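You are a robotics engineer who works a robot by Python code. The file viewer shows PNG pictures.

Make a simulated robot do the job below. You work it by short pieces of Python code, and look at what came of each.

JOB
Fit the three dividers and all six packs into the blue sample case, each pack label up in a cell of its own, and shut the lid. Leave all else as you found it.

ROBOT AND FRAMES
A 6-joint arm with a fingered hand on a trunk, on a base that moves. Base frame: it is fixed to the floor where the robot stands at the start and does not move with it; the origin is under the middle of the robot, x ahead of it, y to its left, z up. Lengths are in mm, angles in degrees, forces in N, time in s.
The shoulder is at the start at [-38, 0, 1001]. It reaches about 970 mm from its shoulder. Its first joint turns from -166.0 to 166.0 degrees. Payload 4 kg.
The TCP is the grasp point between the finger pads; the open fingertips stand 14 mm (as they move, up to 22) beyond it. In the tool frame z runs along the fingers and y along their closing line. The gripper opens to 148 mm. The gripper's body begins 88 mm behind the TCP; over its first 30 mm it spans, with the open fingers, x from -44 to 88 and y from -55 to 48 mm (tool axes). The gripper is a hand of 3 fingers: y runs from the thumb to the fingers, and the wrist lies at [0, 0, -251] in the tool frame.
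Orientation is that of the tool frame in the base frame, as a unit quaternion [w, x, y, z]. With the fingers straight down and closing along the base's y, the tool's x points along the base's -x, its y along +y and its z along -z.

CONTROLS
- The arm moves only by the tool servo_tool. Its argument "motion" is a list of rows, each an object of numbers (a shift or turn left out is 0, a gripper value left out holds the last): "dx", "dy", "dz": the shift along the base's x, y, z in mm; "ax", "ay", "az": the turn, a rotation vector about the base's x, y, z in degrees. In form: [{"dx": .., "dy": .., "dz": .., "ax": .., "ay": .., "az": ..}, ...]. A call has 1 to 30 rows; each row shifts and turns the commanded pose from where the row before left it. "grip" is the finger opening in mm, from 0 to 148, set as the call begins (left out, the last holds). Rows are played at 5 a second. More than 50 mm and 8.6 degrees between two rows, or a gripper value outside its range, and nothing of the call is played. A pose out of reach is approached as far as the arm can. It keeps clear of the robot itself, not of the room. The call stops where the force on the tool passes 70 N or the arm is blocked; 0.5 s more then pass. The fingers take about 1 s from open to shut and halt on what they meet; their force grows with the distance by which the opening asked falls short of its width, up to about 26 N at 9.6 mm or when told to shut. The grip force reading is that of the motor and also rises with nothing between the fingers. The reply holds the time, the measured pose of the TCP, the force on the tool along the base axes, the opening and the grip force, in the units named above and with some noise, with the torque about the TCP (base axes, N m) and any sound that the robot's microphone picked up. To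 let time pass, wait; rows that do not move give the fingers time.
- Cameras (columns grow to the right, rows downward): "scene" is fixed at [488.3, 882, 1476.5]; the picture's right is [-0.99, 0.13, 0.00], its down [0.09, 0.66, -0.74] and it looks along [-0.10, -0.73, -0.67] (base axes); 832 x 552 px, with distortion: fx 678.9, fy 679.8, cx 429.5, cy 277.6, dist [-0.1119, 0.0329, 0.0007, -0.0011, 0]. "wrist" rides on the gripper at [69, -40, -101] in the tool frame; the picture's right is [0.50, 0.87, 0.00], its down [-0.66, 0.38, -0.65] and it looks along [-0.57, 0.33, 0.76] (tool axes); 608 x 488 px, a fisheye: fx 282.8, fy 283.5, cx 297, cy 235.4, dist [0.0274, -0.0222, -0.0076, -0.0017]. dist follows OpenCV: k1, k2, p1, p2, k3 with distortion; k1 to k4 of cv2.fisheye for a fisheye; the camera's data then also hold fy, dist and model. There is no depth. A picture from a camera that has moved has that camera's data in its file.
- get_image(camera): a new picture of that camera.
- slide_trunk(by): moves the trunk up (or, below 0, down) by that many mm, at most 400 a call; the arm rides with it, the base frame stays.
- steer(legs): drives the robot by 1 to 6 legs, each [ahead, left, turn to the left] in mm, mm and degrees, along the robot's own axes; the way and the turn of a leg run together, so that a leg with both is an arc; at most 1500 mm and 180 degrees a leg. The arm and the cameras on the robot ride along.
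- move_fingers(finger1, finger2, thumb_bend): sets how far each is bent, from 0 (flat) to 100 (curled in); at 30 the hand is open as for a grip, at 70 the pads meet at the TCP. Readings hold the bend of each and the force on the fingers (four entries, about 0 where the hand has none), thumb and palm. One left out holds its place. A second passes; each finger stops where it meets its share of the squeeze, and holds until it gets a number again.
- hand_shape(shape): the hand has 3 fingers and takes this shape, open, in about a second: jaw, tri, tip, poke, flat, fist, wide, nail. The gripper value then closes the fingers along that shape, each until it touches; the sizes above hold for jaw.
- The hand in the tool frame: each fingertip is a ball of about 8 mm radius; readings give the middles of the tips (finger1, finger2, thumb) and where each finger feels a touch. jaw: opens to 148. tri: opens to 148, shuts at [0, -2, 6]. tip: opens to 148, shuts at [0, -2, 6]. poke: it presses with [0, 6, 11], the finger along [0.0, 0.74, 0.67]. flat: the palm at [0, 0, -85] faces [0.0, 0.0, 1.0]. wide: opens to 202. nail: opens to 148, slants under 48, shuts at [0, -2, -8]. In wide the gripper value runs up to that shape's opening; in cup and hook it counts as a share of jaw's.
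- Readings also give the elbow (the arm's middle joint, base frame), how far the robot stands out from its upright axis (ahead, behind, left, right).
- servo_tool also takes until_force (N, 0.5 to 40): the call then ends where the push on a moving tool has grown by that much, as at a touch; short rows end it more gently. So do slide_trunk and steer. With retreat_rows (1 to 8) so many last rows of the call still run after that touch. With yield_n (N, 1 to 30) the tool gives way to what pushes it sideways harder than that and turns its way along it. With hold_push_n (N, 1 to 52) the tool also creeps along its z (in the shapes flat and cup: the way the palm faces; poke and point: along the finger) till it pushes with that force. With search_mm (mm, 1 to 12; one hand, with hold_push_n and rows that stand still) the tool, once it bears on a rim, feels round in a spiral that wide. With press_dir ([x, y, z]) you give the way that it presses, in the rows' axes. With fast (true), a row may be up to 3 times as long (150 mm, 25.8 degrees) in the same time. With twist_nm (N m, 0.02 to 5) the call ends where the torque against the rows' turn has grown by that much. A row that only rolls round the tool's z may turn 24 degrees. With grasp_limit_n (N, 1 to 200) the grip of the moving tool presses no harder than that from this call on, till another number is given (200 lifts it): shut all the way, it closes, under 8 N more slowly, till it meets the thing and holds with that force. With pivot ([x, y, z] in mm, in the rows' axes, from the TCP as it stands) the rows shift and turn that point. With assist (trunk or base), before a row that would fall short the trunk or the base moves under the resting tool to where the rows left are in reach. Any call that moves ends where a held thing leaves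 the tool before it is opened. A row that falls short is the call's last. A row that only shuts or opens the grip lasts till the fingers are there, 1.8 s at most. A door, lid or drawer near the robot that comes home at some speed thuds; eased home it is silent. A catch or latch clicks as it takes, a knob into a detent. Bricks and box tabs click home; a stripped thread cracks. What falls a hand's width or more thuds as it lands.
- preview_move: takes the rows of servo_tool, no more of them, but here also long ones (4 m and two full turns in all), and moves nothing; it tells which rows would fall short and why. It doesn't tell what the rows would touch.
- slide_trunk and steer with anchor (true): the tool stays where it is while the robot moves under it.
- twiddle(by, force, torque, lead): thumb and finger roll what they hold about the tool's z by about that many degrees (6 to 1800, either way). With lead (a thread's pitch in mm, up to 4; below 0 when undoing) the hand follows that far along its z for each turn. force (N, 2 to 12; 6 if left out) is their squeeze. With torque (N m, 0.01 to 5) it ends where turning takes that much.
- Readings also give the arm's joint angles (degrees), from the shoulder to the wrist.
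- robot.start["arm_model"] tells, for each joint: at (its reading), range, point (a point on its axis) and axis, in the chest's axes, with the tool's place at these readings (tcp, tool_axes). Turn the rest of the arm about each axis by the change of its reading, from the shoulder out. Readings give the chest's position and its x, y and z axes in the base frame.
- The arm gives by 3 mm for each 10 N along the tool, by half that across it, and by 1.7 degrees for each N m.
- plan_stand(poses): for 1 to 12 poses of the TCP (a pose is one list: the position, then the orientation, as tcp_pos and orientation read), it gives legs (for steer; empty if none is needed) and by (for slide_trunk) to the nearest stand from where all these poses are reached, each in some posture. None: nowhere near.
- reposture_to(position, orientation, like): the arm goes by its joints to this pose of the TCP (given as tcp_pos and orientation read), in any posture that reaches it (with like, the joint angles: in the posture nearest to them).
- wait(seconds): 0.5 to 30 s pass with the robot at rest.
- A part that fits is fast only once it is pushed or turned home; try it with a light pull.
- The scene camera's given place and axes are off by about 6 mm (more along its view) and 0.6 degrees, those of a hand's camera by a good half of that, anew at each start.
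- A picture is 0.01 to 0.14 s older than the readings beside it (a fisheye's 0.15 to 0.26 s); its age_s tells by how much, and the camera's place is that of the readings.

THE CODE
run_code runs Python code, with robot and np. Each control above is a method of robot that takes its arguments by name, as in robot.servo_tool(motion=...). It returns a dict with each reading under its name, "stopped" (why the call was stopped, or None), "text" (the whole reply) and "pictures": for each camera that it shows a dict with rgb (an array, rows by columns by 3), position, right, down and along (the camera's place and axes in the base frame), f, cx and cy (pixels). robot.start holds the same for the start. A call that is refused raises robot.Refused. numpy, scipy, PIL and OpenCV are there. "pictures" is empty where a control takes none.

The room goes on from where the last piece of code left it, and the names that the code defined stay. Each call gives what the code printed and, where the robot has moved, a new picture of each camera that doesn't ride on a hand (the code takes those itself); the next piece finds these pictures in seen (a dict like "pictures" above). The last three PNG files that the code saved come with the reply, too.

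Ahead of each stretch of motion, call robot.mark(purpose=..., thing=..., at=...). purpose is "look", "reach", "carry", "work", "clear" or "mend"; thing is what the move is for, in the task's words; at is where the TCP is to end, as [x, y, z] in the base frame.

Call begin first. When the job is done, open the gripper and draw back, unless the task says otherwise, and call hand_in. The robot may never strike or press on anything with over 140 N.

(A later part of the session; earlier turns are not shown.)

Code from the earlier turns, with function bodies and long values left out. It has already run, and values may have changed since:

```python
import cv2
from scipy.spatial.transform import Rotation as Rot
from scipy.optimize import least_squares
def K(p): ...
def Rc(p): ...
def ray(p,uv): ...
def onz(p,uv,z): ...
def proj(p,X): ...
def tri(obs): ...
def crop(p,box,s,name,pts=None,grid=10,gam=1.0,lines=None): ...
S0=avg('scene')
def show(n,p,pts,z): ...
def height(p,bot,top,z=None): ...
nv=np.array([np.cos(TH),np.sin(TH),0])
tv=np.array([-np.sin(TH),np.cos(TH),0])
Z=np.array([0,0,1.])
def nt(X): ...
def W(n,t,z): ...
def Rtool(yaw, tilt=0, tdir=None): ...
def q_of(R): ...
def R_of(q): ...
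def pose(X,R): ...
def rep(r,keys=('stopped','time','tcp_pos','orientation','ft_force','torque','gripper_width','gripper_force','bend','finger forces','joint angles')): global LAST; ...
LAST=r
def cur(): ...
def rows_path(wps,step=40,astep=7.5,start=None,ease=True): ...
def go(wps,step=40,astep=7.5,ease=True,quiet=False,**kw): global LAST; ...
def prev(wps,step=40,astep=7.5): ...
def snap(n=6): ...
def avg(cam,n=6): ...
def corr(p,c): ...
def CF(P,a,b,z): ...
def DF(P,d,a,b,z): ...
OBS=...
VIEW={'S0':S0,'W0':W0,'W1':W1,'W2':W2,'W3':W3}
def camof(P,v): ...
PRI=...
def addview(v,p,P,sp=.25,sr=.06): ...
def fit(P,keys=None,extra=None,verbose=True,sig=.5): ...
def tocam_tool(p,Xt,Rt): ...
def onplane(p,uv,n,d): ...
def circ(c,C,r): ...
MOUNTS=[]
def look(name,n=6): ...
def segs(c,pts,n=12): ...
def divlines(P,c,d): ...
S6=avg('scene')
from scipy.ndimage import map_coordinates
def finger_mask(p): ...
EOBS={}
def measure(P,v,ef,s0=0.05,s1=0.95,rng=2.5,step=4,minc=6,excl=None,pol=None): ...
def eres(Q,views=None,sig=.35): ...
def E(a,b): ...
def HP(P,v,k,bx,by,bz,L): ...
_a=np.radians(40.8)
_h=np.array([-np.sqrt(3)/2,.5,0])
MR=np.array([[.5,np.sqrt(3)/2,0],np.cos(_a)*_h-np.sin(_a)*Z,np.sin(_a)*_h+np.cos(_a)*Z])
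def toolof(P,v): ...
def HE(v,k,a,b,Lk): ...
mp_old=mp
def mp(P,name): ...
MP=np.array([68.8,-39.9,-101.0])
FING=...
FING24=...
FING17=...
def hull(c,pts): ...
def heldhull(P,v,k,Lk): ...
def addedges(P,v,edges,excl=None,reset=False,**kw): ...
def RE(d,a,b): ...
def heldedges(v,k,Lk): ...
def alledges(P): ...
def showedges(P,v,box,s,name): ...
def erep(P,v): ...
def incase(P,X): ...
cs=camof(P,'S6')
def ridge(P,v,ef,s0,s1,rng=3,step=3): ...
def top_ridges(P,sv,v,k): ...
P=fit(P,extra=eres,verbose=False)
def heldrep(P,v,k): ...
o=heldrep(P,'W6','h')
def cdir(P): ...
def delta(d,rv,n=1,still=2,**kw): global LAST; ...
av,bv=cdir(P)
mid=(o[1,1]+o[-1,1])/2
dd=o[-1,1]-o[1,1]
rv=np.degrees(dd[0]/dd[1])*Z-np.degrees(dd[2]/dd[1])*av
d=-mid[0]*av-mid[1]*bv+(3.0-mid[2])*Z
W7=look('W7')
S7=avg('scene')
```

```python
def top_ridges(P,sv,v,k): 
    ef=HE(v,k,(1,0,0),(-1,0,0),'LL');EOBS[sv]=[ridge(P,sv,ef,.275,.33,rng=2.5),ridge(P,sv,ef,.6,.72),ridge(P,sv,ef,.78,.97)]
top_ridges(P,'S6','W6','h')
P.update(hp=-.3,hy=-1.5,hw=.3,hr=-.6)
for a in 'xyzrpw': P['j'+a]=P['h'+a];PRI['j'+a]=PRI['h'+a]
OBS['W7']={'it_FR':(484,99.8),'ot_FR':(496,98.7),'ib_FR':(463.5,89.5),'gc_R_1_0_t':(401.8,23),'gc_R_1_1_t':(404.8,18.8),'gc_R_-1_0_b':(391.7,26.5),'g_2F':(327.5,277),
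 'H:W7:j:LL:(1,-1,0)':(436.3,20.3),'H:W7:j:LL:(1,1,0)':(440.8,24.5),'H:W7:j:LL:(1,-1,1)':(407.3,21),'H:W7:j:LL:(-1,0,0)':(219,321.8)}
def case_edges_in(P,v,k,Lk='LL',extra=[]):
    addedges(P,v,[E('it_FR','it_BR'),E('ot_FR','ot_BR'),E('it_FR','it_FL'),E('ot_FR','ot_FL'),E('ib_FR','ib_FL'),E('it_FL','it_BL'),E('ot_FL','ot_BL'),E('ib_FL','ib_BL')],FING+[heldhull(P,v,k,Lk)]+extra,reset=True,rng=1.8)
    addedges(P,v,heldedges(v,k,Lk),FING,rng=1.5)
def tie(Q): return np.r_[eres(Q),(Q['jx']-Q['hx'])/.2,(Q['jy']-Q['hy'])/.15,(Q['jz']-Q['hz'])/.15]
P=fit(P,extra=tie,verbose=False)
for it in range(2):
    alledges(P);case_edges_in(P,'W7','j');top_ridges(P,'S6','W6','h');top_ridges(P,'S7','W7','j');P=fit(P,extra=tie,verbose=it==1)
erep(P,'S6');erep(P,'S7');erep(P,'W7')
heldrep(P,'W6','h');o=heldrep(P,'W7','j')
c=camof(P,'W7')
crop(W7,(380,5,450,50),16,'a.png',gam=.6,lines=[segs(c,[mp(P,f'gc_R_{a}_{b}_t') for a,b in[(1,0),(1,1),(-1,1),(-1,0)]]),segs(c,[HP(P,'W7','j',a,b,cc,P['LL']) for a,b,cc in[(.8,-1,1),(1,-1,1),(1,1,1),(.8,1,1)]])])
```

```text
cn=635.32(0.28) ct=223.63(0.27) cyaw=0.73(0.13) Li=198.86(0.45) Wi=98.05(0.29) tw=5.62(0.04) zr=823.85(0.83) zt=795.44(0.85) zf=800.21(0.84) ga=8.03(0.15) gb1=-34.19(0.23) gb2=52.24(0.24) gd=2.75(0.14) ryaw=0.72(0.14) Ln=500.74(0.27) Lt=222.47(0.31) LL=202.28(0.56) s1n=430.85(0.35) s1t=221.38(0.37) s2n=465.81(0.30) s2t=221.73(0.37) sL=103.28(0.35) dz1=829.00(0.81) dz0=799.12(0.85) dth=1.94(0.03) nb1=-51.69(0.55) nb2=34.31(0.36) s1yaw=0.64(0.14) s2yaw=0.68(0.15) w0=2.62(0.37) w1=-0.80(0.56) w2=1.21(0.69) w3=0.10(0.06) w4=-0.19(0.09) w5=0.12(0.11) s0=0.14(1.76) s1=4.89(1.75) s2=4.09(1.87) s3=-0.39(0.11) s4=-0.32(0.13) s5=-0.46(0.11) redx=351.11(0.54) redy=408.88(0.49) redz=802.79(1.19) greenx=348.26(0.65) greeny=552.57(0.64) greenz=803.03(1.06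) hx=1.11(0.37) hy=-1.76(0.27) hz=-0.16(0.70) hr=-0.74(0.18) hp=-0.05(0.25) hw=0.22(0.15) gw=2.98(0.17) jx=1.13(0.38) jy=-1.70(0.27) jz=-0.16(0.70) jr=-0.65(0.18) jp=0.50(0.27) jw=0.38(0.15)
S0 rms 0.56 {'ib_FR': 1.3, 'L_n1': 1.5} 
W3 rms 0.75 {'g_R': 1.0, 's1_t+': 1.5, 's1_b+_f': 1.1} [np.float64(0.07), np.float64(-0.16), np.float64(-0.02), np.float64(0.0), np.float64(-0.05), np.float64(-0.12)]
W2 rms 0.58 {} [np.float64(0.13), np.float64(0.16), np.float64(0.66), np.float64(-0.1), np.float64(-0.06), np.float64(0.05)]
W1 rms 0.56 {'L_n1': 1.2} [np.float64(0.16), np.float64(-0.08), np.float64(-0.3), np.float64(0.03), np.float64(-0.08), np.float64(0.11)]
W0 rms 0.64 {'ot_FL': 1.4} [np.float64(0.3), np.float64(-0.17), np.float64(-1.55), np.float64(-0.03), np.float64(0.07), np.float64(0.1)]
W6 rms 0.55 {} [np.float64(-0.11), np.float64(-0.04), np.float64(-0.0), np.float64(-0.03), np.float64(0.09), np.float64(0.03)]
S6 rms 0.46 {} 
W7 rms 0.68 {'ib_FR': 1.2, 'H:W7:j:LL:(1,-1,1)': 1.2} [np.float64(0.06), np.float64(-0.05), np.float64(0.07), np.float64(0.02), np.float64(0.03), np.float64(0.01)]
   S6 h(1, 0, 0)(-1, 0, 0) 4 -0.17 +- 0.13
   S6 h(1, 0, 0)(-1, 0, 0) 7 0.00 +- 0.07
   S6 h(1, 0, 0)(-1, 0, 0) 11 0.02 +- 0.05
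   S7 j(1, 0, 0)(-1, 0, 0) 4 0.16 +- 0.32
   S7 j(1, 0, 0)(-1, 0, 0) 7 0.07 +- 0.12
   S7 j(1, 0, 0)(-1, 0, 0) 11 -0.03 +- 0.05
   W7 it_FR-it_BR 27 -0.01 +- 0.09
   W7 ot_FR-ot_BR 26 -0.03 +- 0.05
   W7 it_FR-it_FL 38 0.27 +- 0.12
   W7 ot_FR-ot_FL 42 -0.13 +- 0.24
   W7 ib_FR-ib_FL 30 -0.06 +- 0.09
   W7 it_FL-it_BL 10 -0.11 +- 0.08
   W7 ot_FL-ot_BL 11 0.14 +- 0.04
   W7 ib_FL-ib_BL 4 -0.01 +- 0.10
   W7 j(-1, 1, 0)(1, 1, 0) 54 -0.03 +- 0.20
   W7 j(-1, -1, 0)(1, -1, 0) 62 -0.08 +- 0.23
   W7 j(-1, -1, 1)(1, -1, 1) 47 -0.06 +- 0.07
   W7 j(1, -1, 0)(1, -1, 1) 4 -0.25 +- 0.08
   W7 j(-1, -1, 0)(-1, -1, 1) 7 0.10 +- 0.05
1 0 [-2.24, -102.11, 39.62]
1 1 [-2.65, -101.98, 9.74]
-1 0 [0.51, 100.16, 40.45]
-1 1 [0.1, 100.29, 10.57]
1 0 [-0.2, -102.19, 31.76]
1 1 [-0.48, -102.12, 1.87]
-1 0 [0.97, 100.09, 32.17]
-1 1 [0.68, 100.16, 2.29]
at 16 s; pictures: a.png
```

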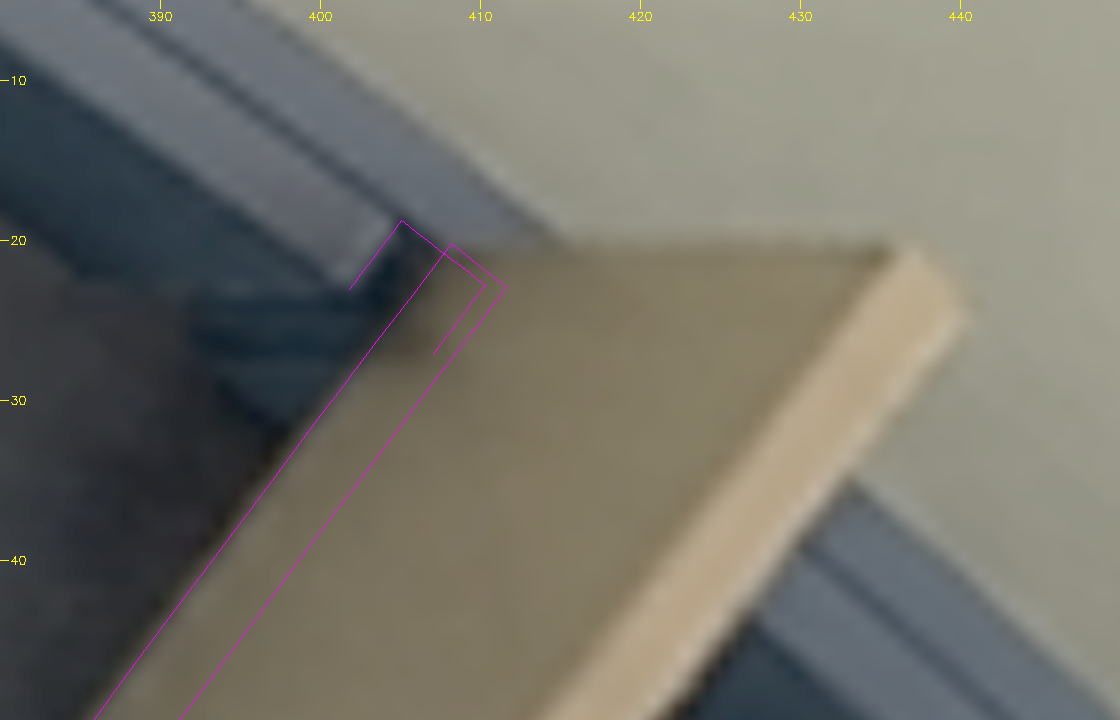

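```python
def quickfit(P,v,k,kprev,sv=None,Lk='LL',extra=[],ties=(.25,.2,.25)):
    for a in 'xyzrpw': P[k+a]=P[kprev+a];PRI[k+a]=(P[kprev+a],dict(zip('xyzrpw',ties+(.5,.7,.4)))[a])
    keys=[k+a for a in 'xyzrpw']+[f'{v}d{i}' for i in range(6)]
    for it in range(3):
        case_edges_in(P,v,k,Lk,extra)
        if sv: top_ridges(P,sv,v,k)
        def res(x):
            Q=dict(P);Q.update(zip(keys,x));return np.r_[eres(Q,[v,sv]),[(Q[q]-PRI[q][0])/PRI[q][1] for q in keys]]
        r=least_squares(res,[P[q] for q in keys],loss='soft_l1',f_scale=1.5);P.update(zip(keys,r.x))
    print({q:round(float(P[q]),2) for q in keys},'rms',np.sqrt(np.mean(r.fun**2)).round(2))
av,bv=cdir(P)
r=delta(1.2*bv+0.0*av,0.4*Z,1)
W8=look('W8');S8=avg('scene');VIEW['S8']=S8
quickfit(P,'W8','k','j','S8');o=heldrep(P,'W8','k')
c=camof(P,'W8')
def endview(v,k,name):
    c=camof(P,v)
    crop(VIEW[v],(380,5,450,50),16,name,gam=.6,lines=[segs(c,[mp(P,f'gc_R_{a}_{b}_t') for a,b in[(1,0),(1,1),(-1,1),(-1,0)]]),segs(c,[HP(P,v,k,a,b,cc,P['LL']) for a,b,cc in[(.8,-1,1),(1,-1,1),(1,1,1),(.8,1,1)]])])
endview('W8','k','a.png')
crop(W8,(190,230,340,335),8,'b.png',gam=.6)
crop(S8,(305,435,340,470),20,'c.png',gam=.7)
```

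```text
{'stopped': None, 'time': 16.6, 'tcp_pos': [572.9, 366.0, 856.6], 'orientation': [-0.004, 0.79, -0.613, -0.002], 'ft_force': [0.4, 0.2, -0.2], 'torque': [-0.01, 0.0, 0.0], 'gripper_width': 0.0, 'gripper_force': 26.2, 'bend': [71.0, 71.0, 70.0], 'finger forces': [0.1, 0.0, 0.0, 0.0, 26.1, 0.0], 'joint angles': [-17.3, 15.6, 0.0, 107.6, -3.9, 45.7, -161.4]}
  nt [641.3 225.5 856.6]
{'kx': 1.28, 'ky': -1.77, 'kz': -0.35, 'kr': -0.7, 'kp': -0.05, 'kw': 0.29, 'W8d0': -0.16, 'W8d1': 0.15, 'W8d2': 0.36, 'W8d3': -0.01, 'W8d4': 0.0, 'W8d5': 0.0} rms 0.32
1 0 [0.61, -101.03, 30.7]
1 1 [0.33, -100.62, 0.82]
-1 0 [0.06, 101.24, 33.44]
-1 1 [-0.22, 101.64, 3.56]
at 17 s; pictures: scene, a.png, b.png, c.png
```

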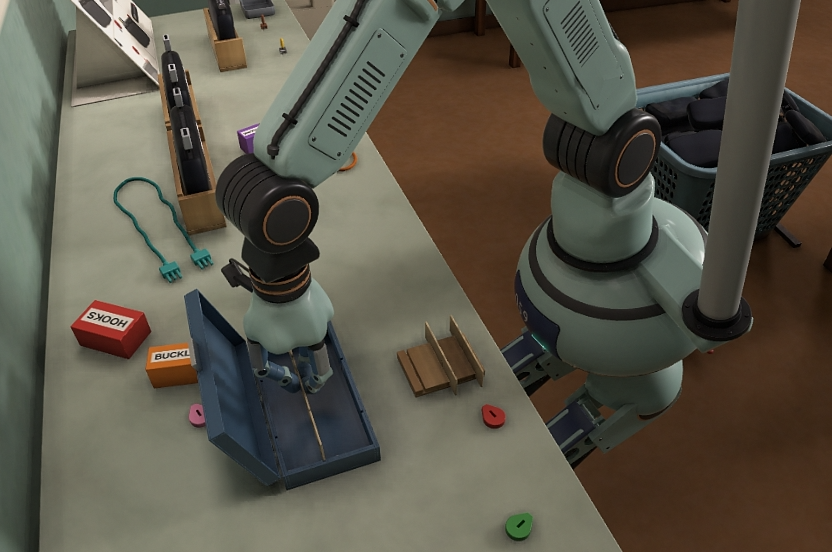

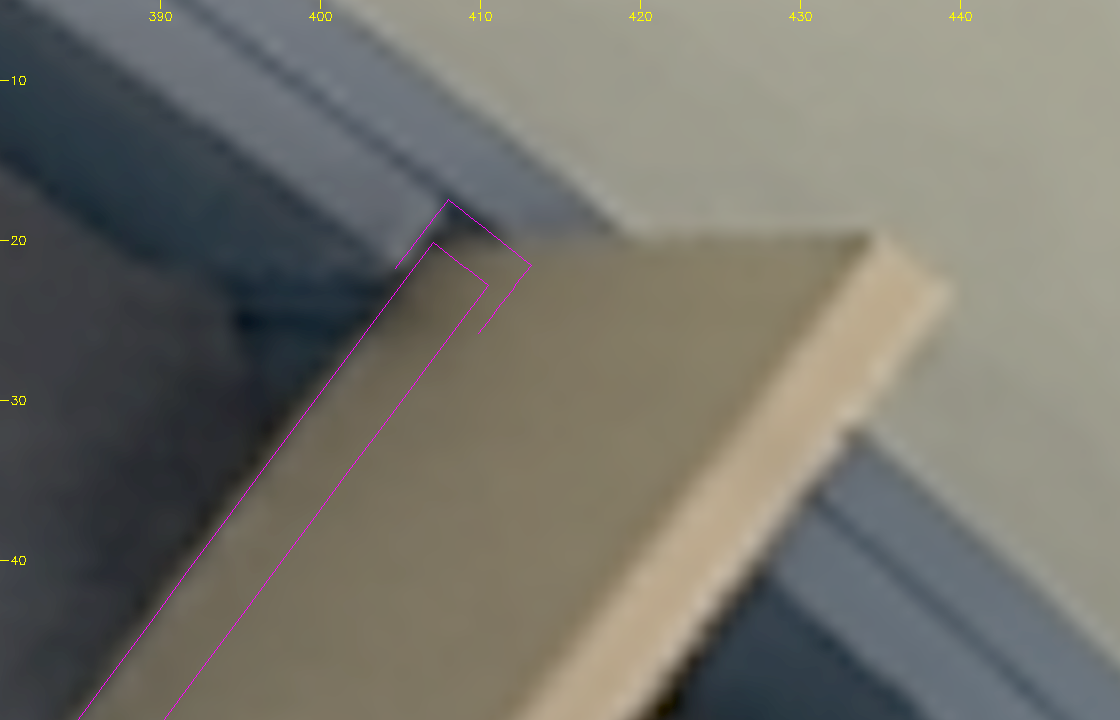

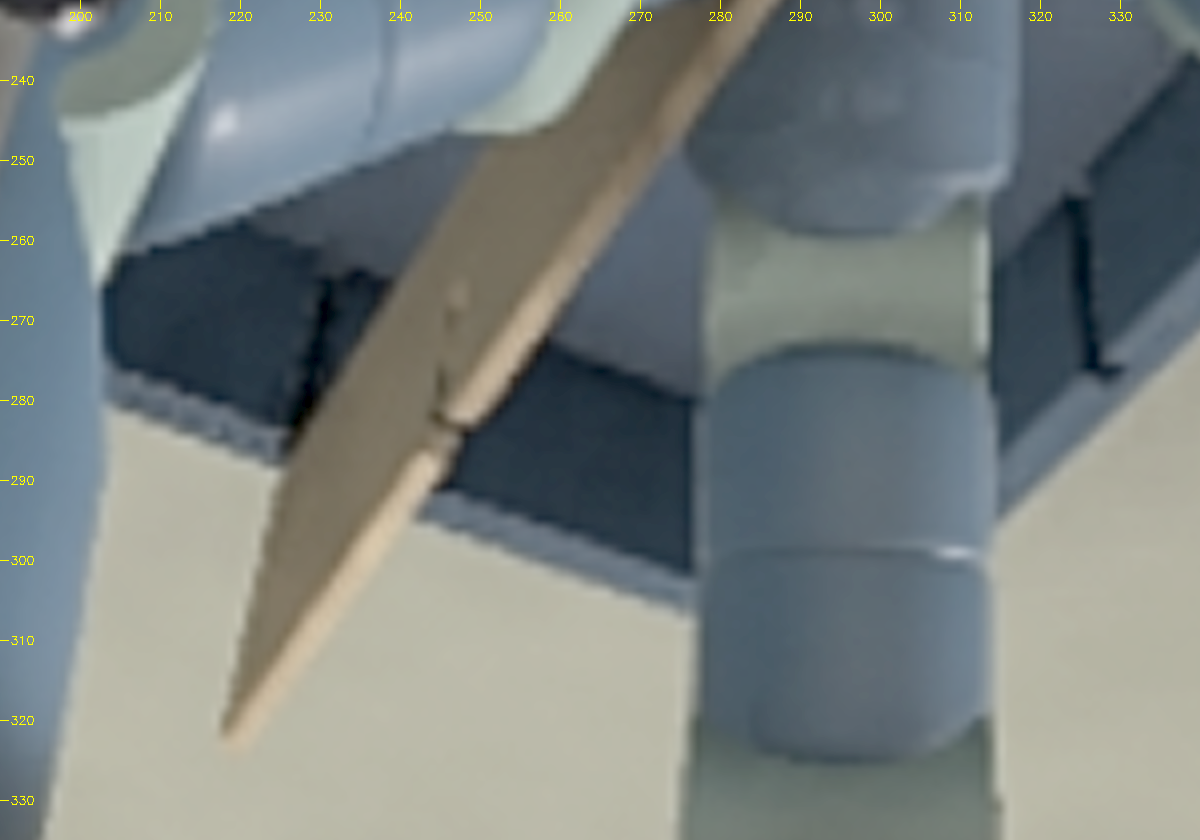

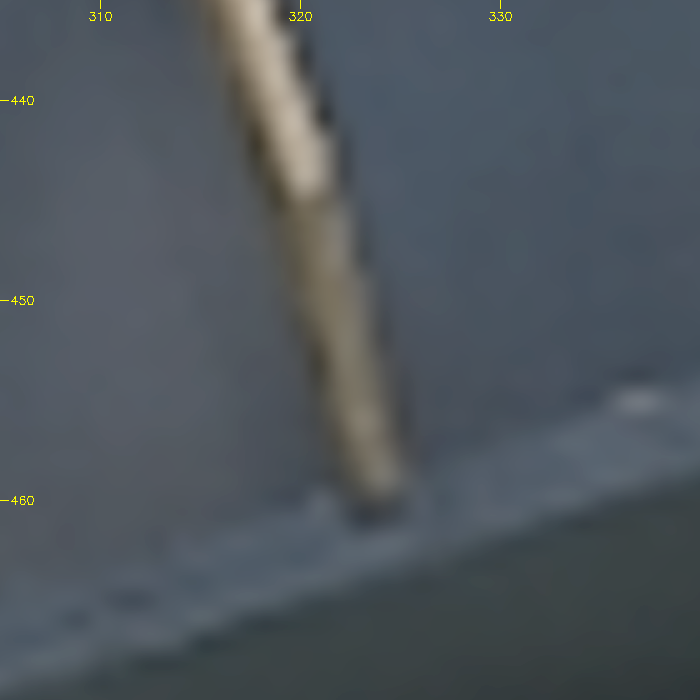

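```python
r=delta(-7*Z-0.2*bv,-0.6*av,2,until_force=5)
W9=look('W9');S9=avg('scene');VIEW['S9']=S9
quickfit(P,'W9','l','k','S9',ties=(.25,.2,.5));o=heldrep(P,'W9','l')
endview('W9','l','a.png')
crop(W9,(190,230,340,335),8,'b.png',gam=.6)
crop(S9,(305,435,340,470),20,'c.png',gam=.7)
```

```text
{'stopped': None, 'time': 17.6, 'tcp_pos': [572.8, 366.6, 847.9], 'orientation': [-0.002, 0.79, -0.613, -0.001], 'ft_force': [0.0, -0.3, 0.7], 'torque': [0.06, 0.0, 0.01], 'gripper_width': 0.0, 'gripper_force': 26.1, 'bend': [71.0, 71.0, 70.0], 'finger forces': [0.0, 0.0, 0.0, 0.0, 26.3, 0.1], 'joint angles': [-17.4, 16.5, 0.0, 107.6, -4.4, 45.1, -160.8]}
  nt [641.4 226.1 847.9]
{'lx': 1.02, 'ly': -1.67, 'lz': -2.35, 'lr': -0.97, 'lp': -0.62, 'lw': 0.32, 'W9d0': -0.85, 'W9d1': -0.12, 'W9d2': -0.35, 'W9d3': -0.02, 'W9d4': -0.02, 'W9d5': -0.09} rms 0.69
1 0 [0.88, -100.3, 25.23]
1 1 [0.39, -99.86, -4.65]
-1 0 [0.22, 101.96, 28.21]
-1 1 [-0.26, 102.4, -1.67]
at 18 s; pictures: scene, a.png, b.png, c.png
```

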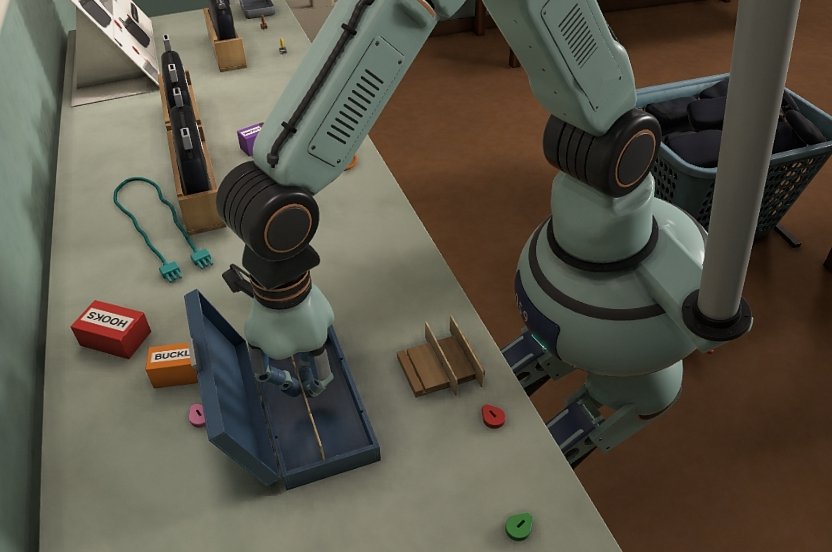

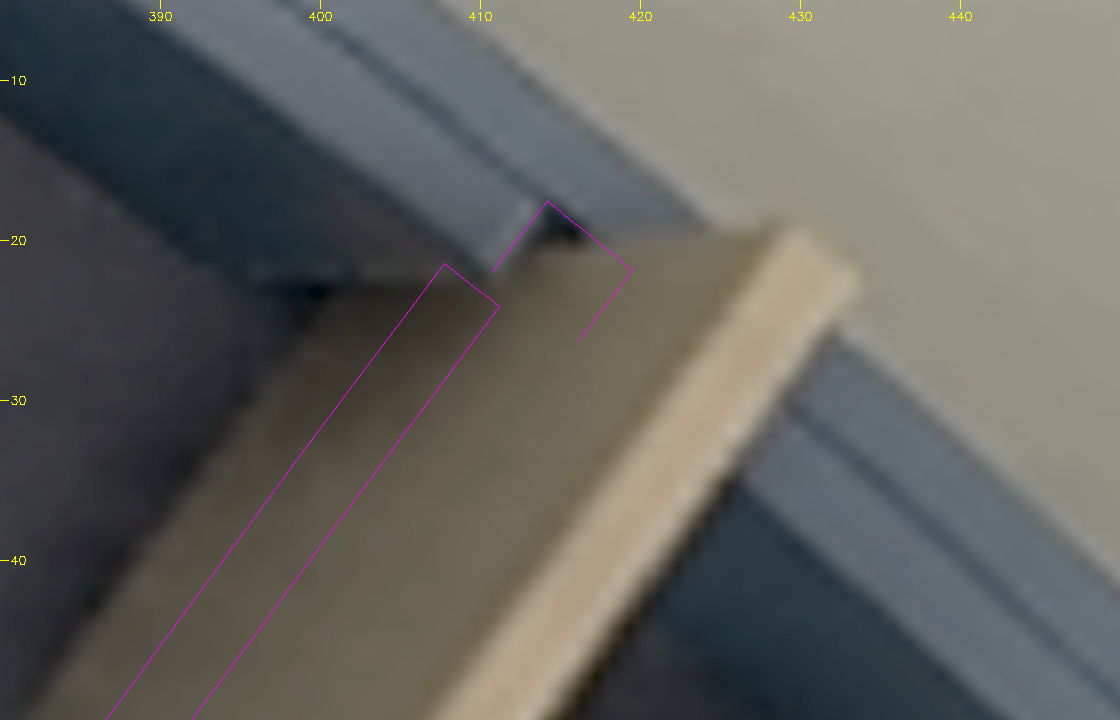

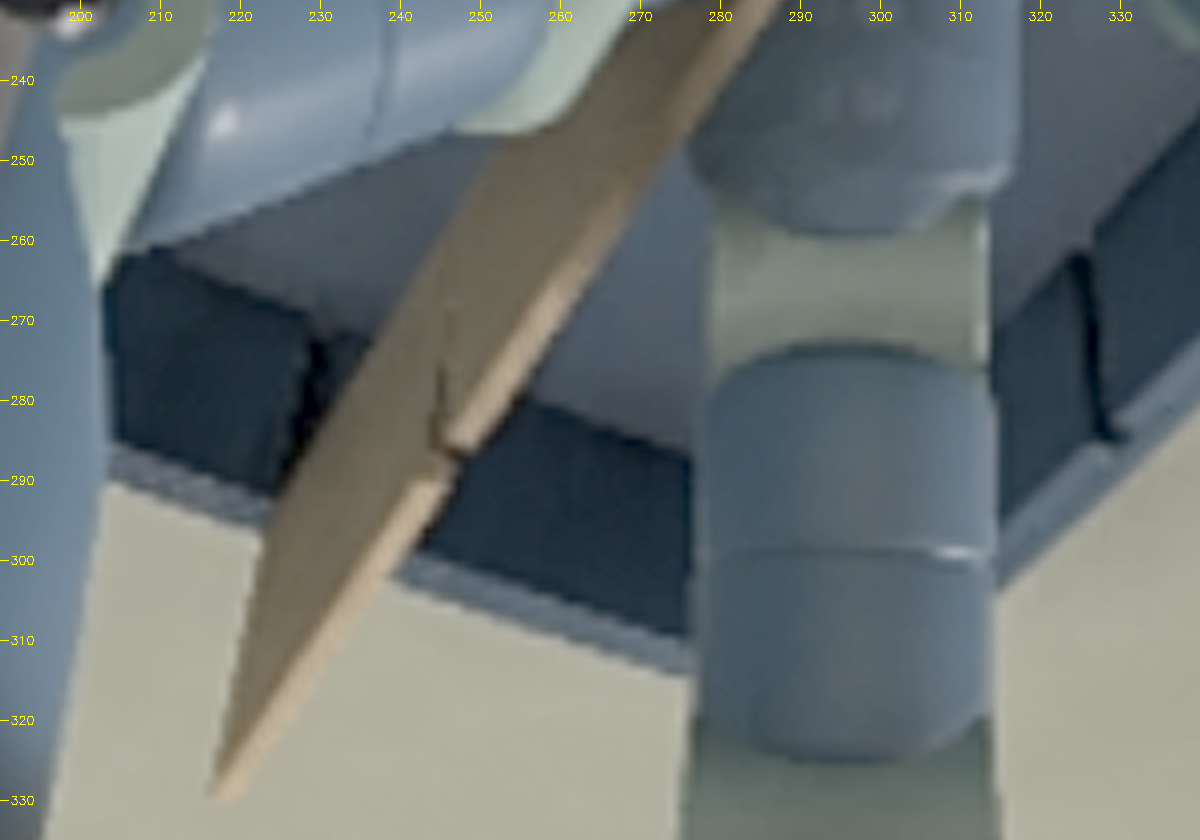

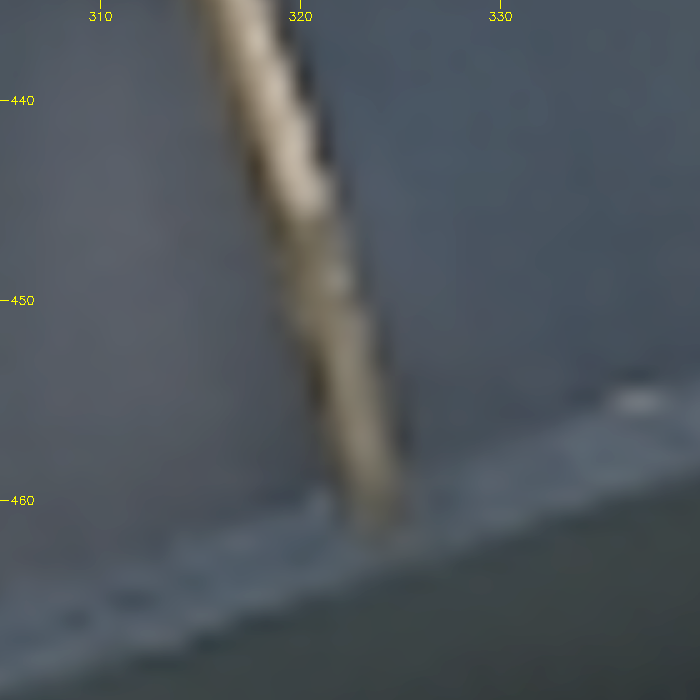

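```python
P.update(lx=1.2,ly=-1.75,lz=-.3,lr=-.7,lp=-3,lw=.3)
P.update({'t'+a:P['l'+a] for a in 'xyzrpw'})
quickfit(P,'W9','l','t','S9',ties=(.4,.2,.4));o=heldrep(P,'W9','l')
endview('W9','l','a.png');erep(P,'W9')
showedges(P,'W9',(190,0,500,340),3.8,'b.png')
```

```text
{'lx': 1.82, 'ly': -1.75, 'lz': -0.37, 'lr': -0.67, 'lp': -3.18, 'lw': 0.31, 'W9d0': -0.62, 'W9d1': -0.15, 'W9d2': -0.57, 'W9d3': -0.03, 'W9d4': -0.08, 'W9d5': -0.16} rms 0.44
1 0 [1.01, -101.09, 18.8]
1 1 [0.72, -99.29, -11.03]
-1 0 [0.26, 100.82, 31.01]
-1 1 [-0.03, 102.62, 1.18]
   W9 it_FR-it_BR 28 -0.22 +- 0.12
   W9 ot_FR-ot_BR 28 0.34 +- 0.11
   W9 it_FR-it_FL 40 0.34 +- 0.12
   W9 ot_FR-ot_FL 39 -0.08 +- 0.12
   W9 ib_FR-ib_FL 26 -0.09 +- 0.15
   W9 it_FL-it_BL 12 -0.02 +- 0.13
   W9 ot_FL-ot_BL 11 -0.28 +- 0.13
   W9 ib_FL-ib_BL 6 0.10 +- 0.13
   W9 l(-1, 1, 0)(1, 1, 0) 54 0.02 +- 0.13
   W9 l(-1, -1, 0)(1, -1, 0) 63 -0.02 +- 0.20
   W9 l(-1, -1, 1)(1, -1, 1) 16 -0.00 +- 0.07
   W9 l(1, -1, 0)(1, -1, 1) 2 -0.23 +- 0.29
   W9 l(-1, -1, 0)(-1, -1, 1) 7 0.07 +- 0.05
at 18 s; pictures: a.png, b.png
```

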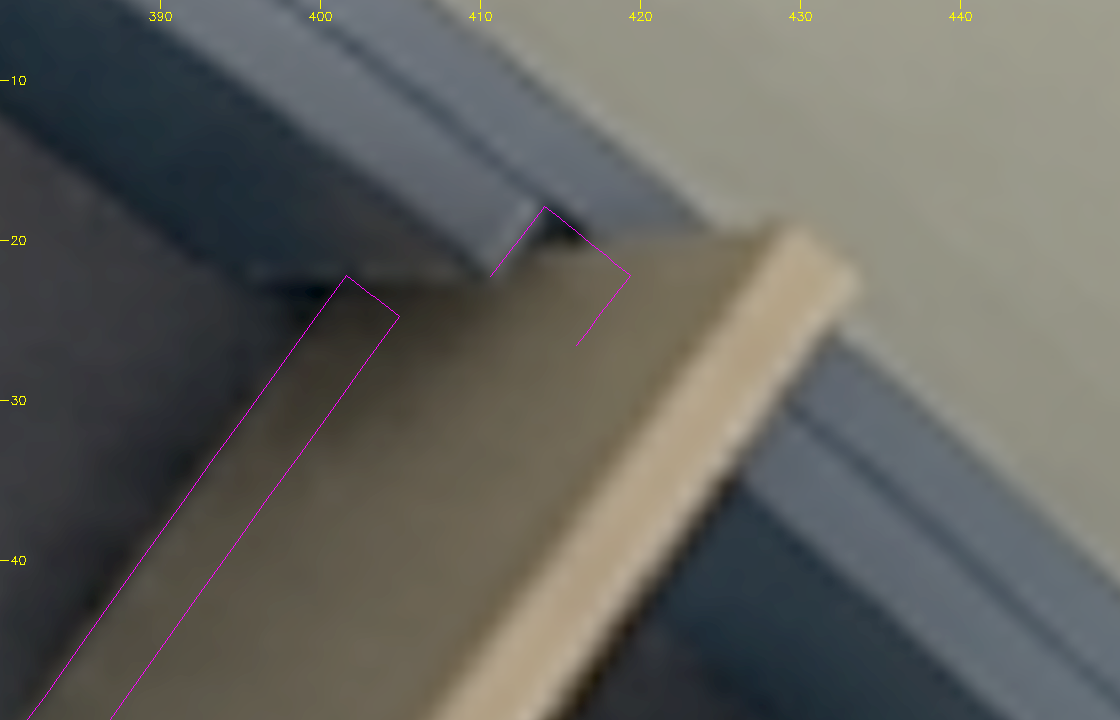

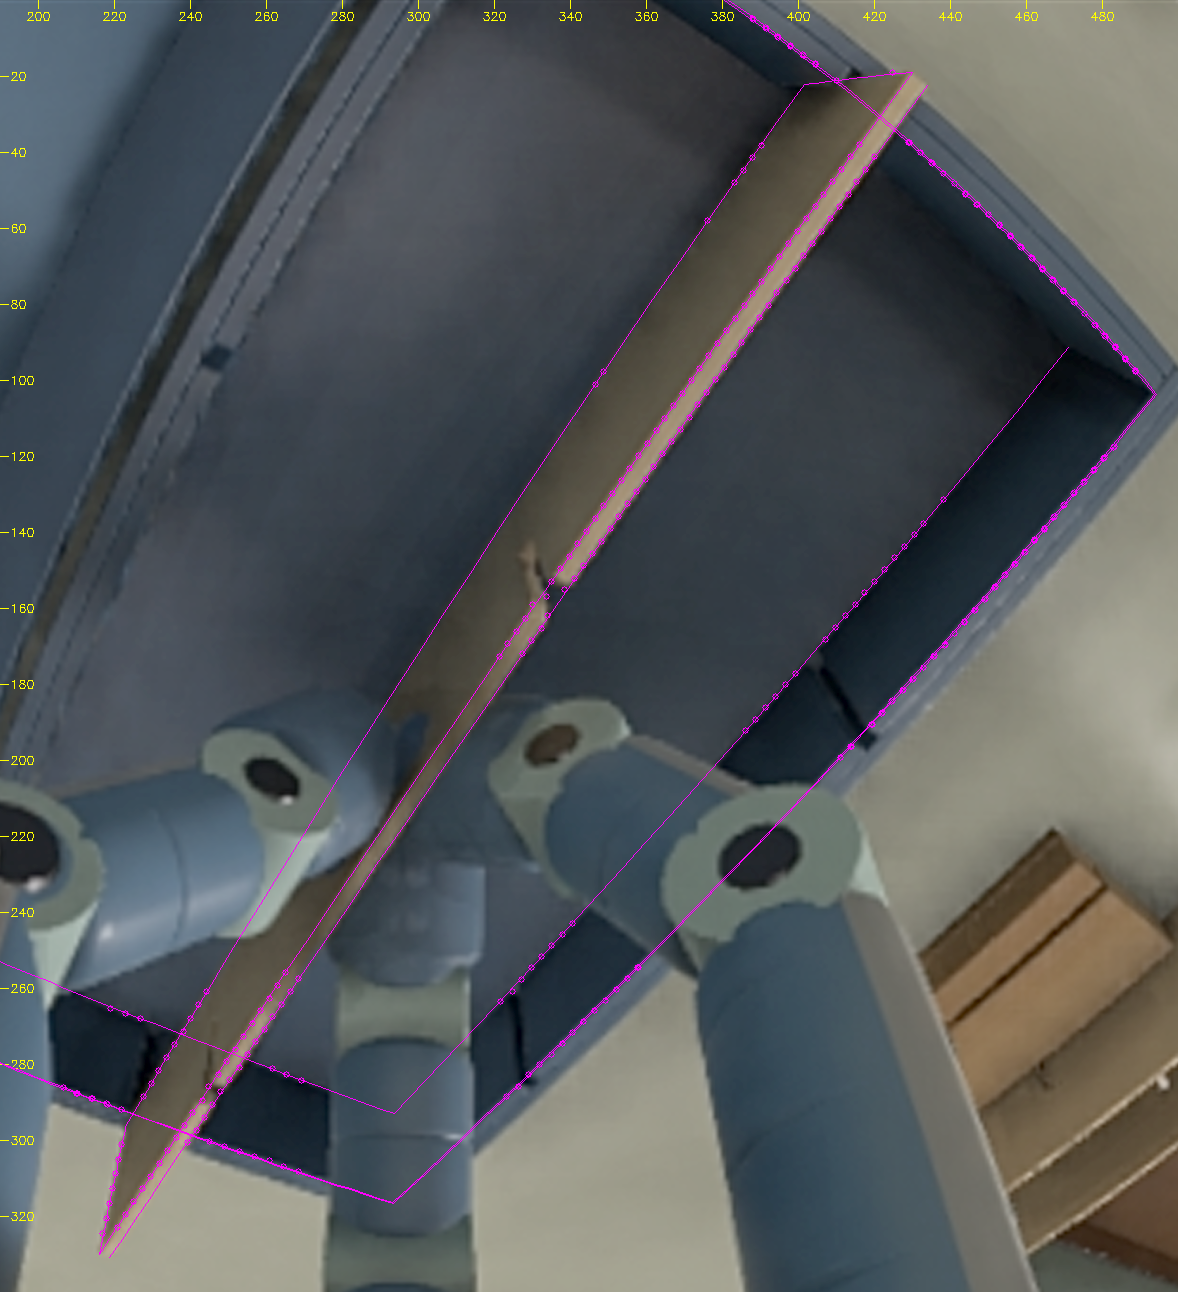

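```python
P['tw']=5.62
for k in('tx','ty','tz','tr','tp'): P.pop(k)
r=delta(-1.8*bv,0*av,1)
W10=look('W10');S10=avg('scene');VIEW['S10']=S10
crop(W10,(380,5,450,50),16,'a.png',gam=.6)
crop(W10,(190,230,340,335),8,'b.png',gam=.6)
crop(S10,(305,435,340,470),20,'c.png',gam=.7)
```

```text
{'stopped': None, 'time': 18.9, 'tcp_pos': [573.2, 364.4, 847.9], 'orientation': [-0.002, 0.79, -0.613, -0.001], 'ft_force': [1.0, 3.3, 0.4], 'torque': [0.04, -0.02, 0.06], 'gripper_width': 0.0, 'gripper_force': 25.8, 'bend': [71.0, 71.0, 70.0], 'finger forces': [0.0, 0.0, 0.0, 0.1, 26.8, 0.1], 'joint angles': [-17.2, 16.4, 0.0, 108.0, -4.4, 44.8, -161.1]}
  nt [641.3 223.9 847.9]
at 19 s; pictures: scene, a.png, b.png, c.png
```

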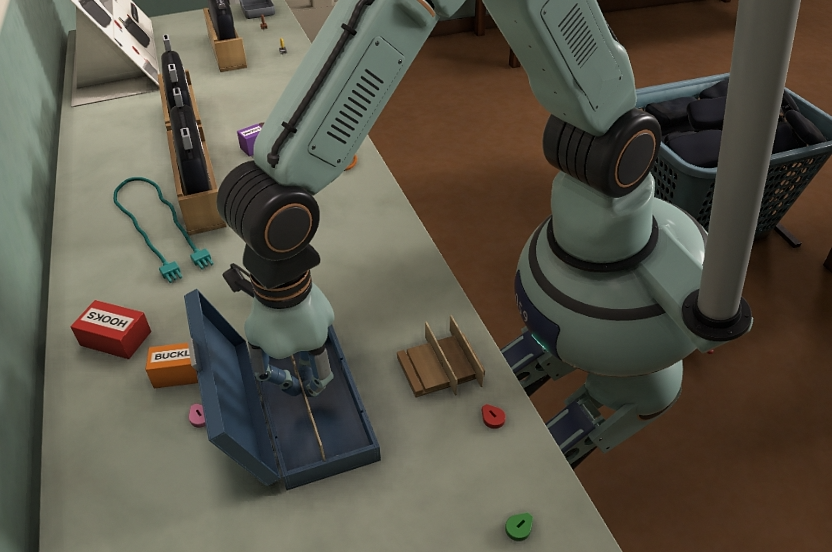

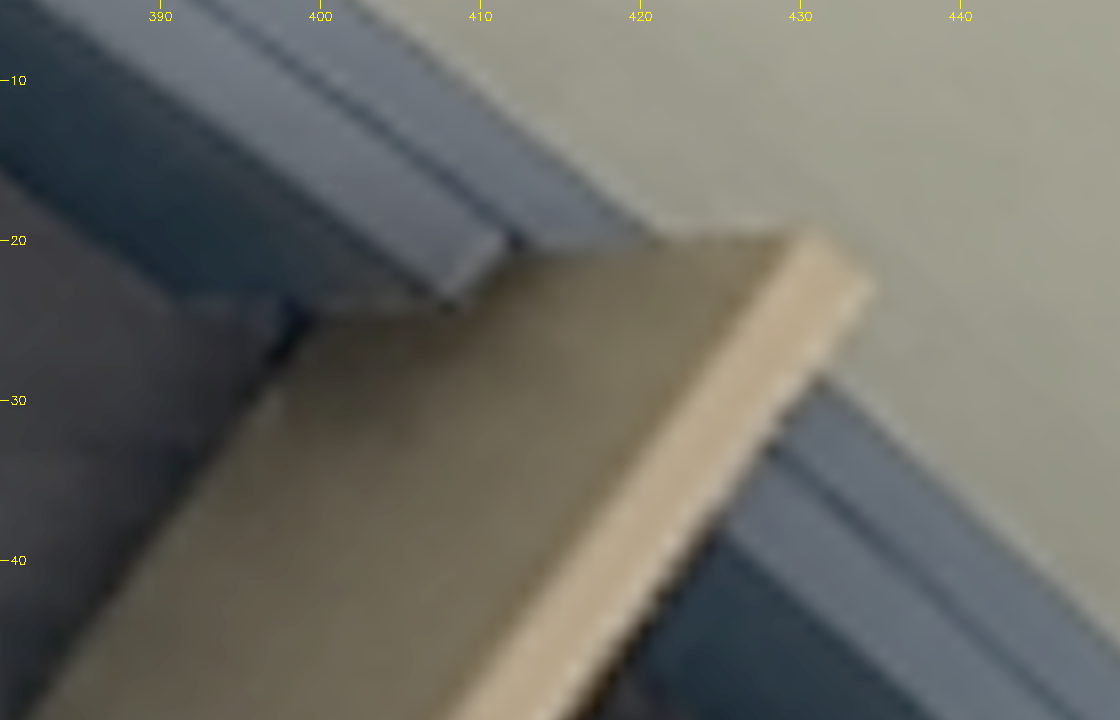

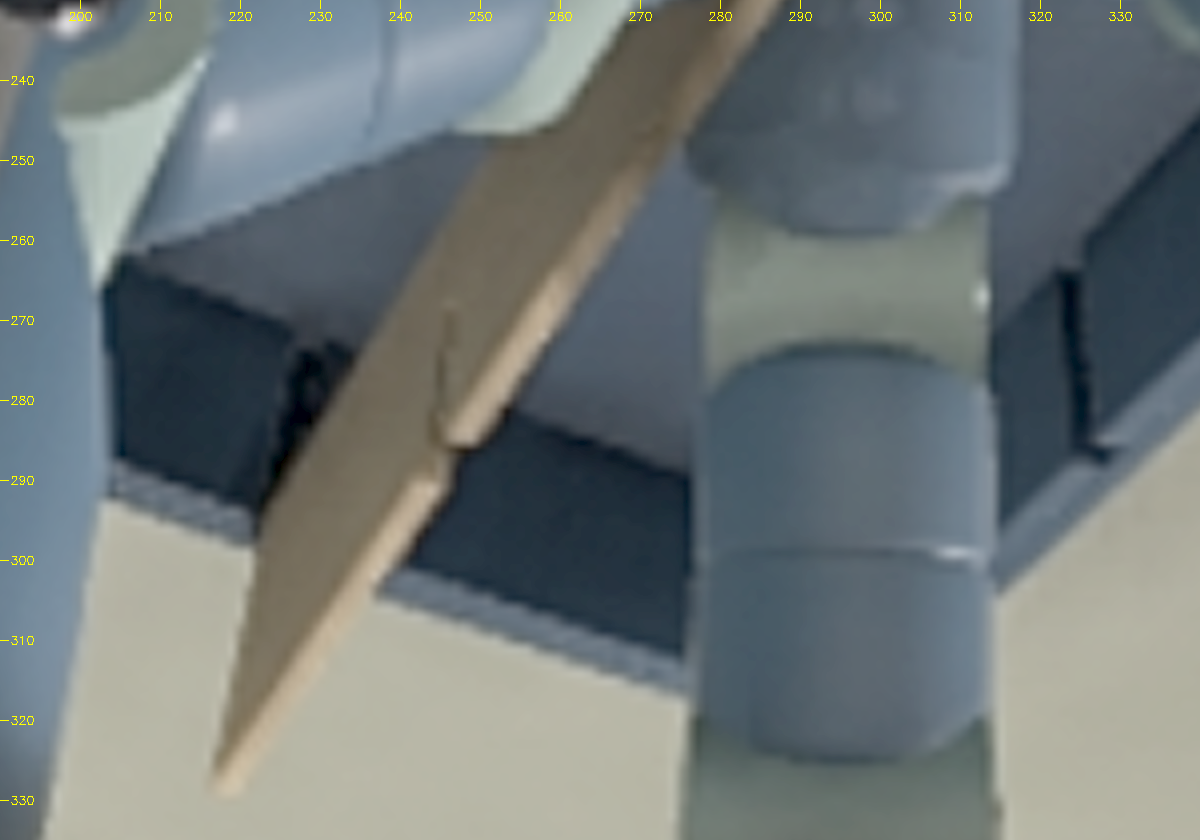

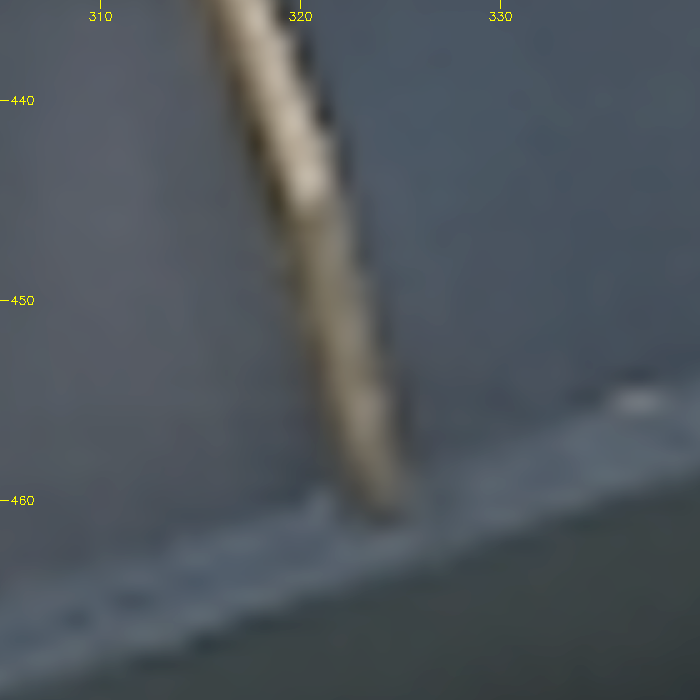

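```python
quickfit(P,'W9','l','l','S9',ties=(.4,.2,.4));o=heldrep(P,'W9','l')
quickfit(P,'W10','m','l','S10',ties=(.4,.2,.4));o=heldrep(P,'W10','m')
erep(P,'W10');erep(P,'S10')
def lcrop(S,name,v=None,k=None):
    cs=camof(P,'S0');L=[segs(cs,[mp(P,f'gc_L_{a}_{b}_t') for a,b in[(1,0),(1,1),(-1,1),(-1,0)]])]
    if v: L.append(segs(cs,[HP(P,v,k,-1,a,b,P['LL']) for a,b in[(-1,0),(-1,1),(1,1),(1,0),(-1,0)]]))
    crop(S,(312,440,335,467),36,name,gam=.6,lines=L,grid=2)
lcrop(S0,'a.png');lcrop(S10,'b.png','W10','m')
c=camof(P,'W10')
crop(W10,(210,265,250,305),24,'c.png',gam=.5,lines=[segs(c,[mp(P,f'gc_L_{a}_{b}_t') for a,b in[(1,0),(1,1),(-1,1),(-1,0)]]),segs(c,[HP(P,'W10','m',a,b,cc,P['LL']) for a,b,cc in[(-.8,-1,1),(-1,-1,1),(-1,1,1),(-.8,1,1)]])])
```

```text
{'lx': 2.02, 'ly': -1.75, 'lz': -0.38, 'lr': -0.69, 'lp': -3.28, 'lw': 0.35, 'W9d0': -0.66, 'W9d1': -0.14, 'W9d2': -0.31, 'W9d3': -0.02, 'W9d4': -0.06, 'W9d5': -0.11} rms 0.36
1 0 [0.83, -101.15, 18.49]
1 1 [0.5, -99.31, -11.34]
-1 0 [0.28, 100.75, 30.94]
-1 1 [-0.04, 102.59, 1.11]
{'mx': 1.98, 'my': -1.74, 'mz': -0.36, 'mr': -0.35, 'mp': -2.89, 'mw': 0.42, 'W10d0': -0.44, 'W10d1': -0.2, 'W10d2': 0.27, 'W10d3': 0.0, 'W10d4': -0.04, 'W10d5': -0.02} rms 0.36
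1 0 [0.19, -102.87, 18.33]
1 1 [0.08, -101.24, -11.51]
-1 0 [-0.18, 99.11, 29.4]
-1 1 [-0.28, 100.74, -0.43]
   W10 it_FR-it_BR 28 0.06 +- 0.10
   W10 ot_FR-ot_BR 29 -0.06 +- 0.05
   W10 it_FR-it_FL 40 0.34 +- 0.12
   W10 ot_FR-ot_FL 43 -0.09 +- 0.26
   W10 ib_FR-ib_FL 28 -0.05 +- 0.05
   W10 it_FL-it_BL 11 -0.16 +- 0.10
   W10 ot_FL-ot_BL 11 0.03 +- 0.13
   W10 ib_FL-ib_BL 7 0.04 +- 0.09
   W10 m(-1, 1, 0)(1, 1, 0) 56 0.01 +- 0.13
   W10 m(-1, -1, 0)(1, -1, 0) 63 -0.03 +- 0.20
   W10 m(-1, -1, 1)(1, -1, 1) 23 0.01 +- 0.06
   W10 m(1, -1, 0)(1, -1, 1) 5 -0.15 +- 0.54
   W10 m(-1, -1, 0)(-1, -1, 1) 7 -0.00 +- 0.07
   S10 m(1, 0, 0)(-1, 0, 0) 4 0.04 +- 0.32
   S10 m(1, 0, 0)(-1, 0, 0) 7 0.09 +- 0.06
   S10 m(1, 0, 0)(-1, 0, 0) 11 0.04 +- 0.04
at 19 s; pictures: a.png, b.png, c.png
```

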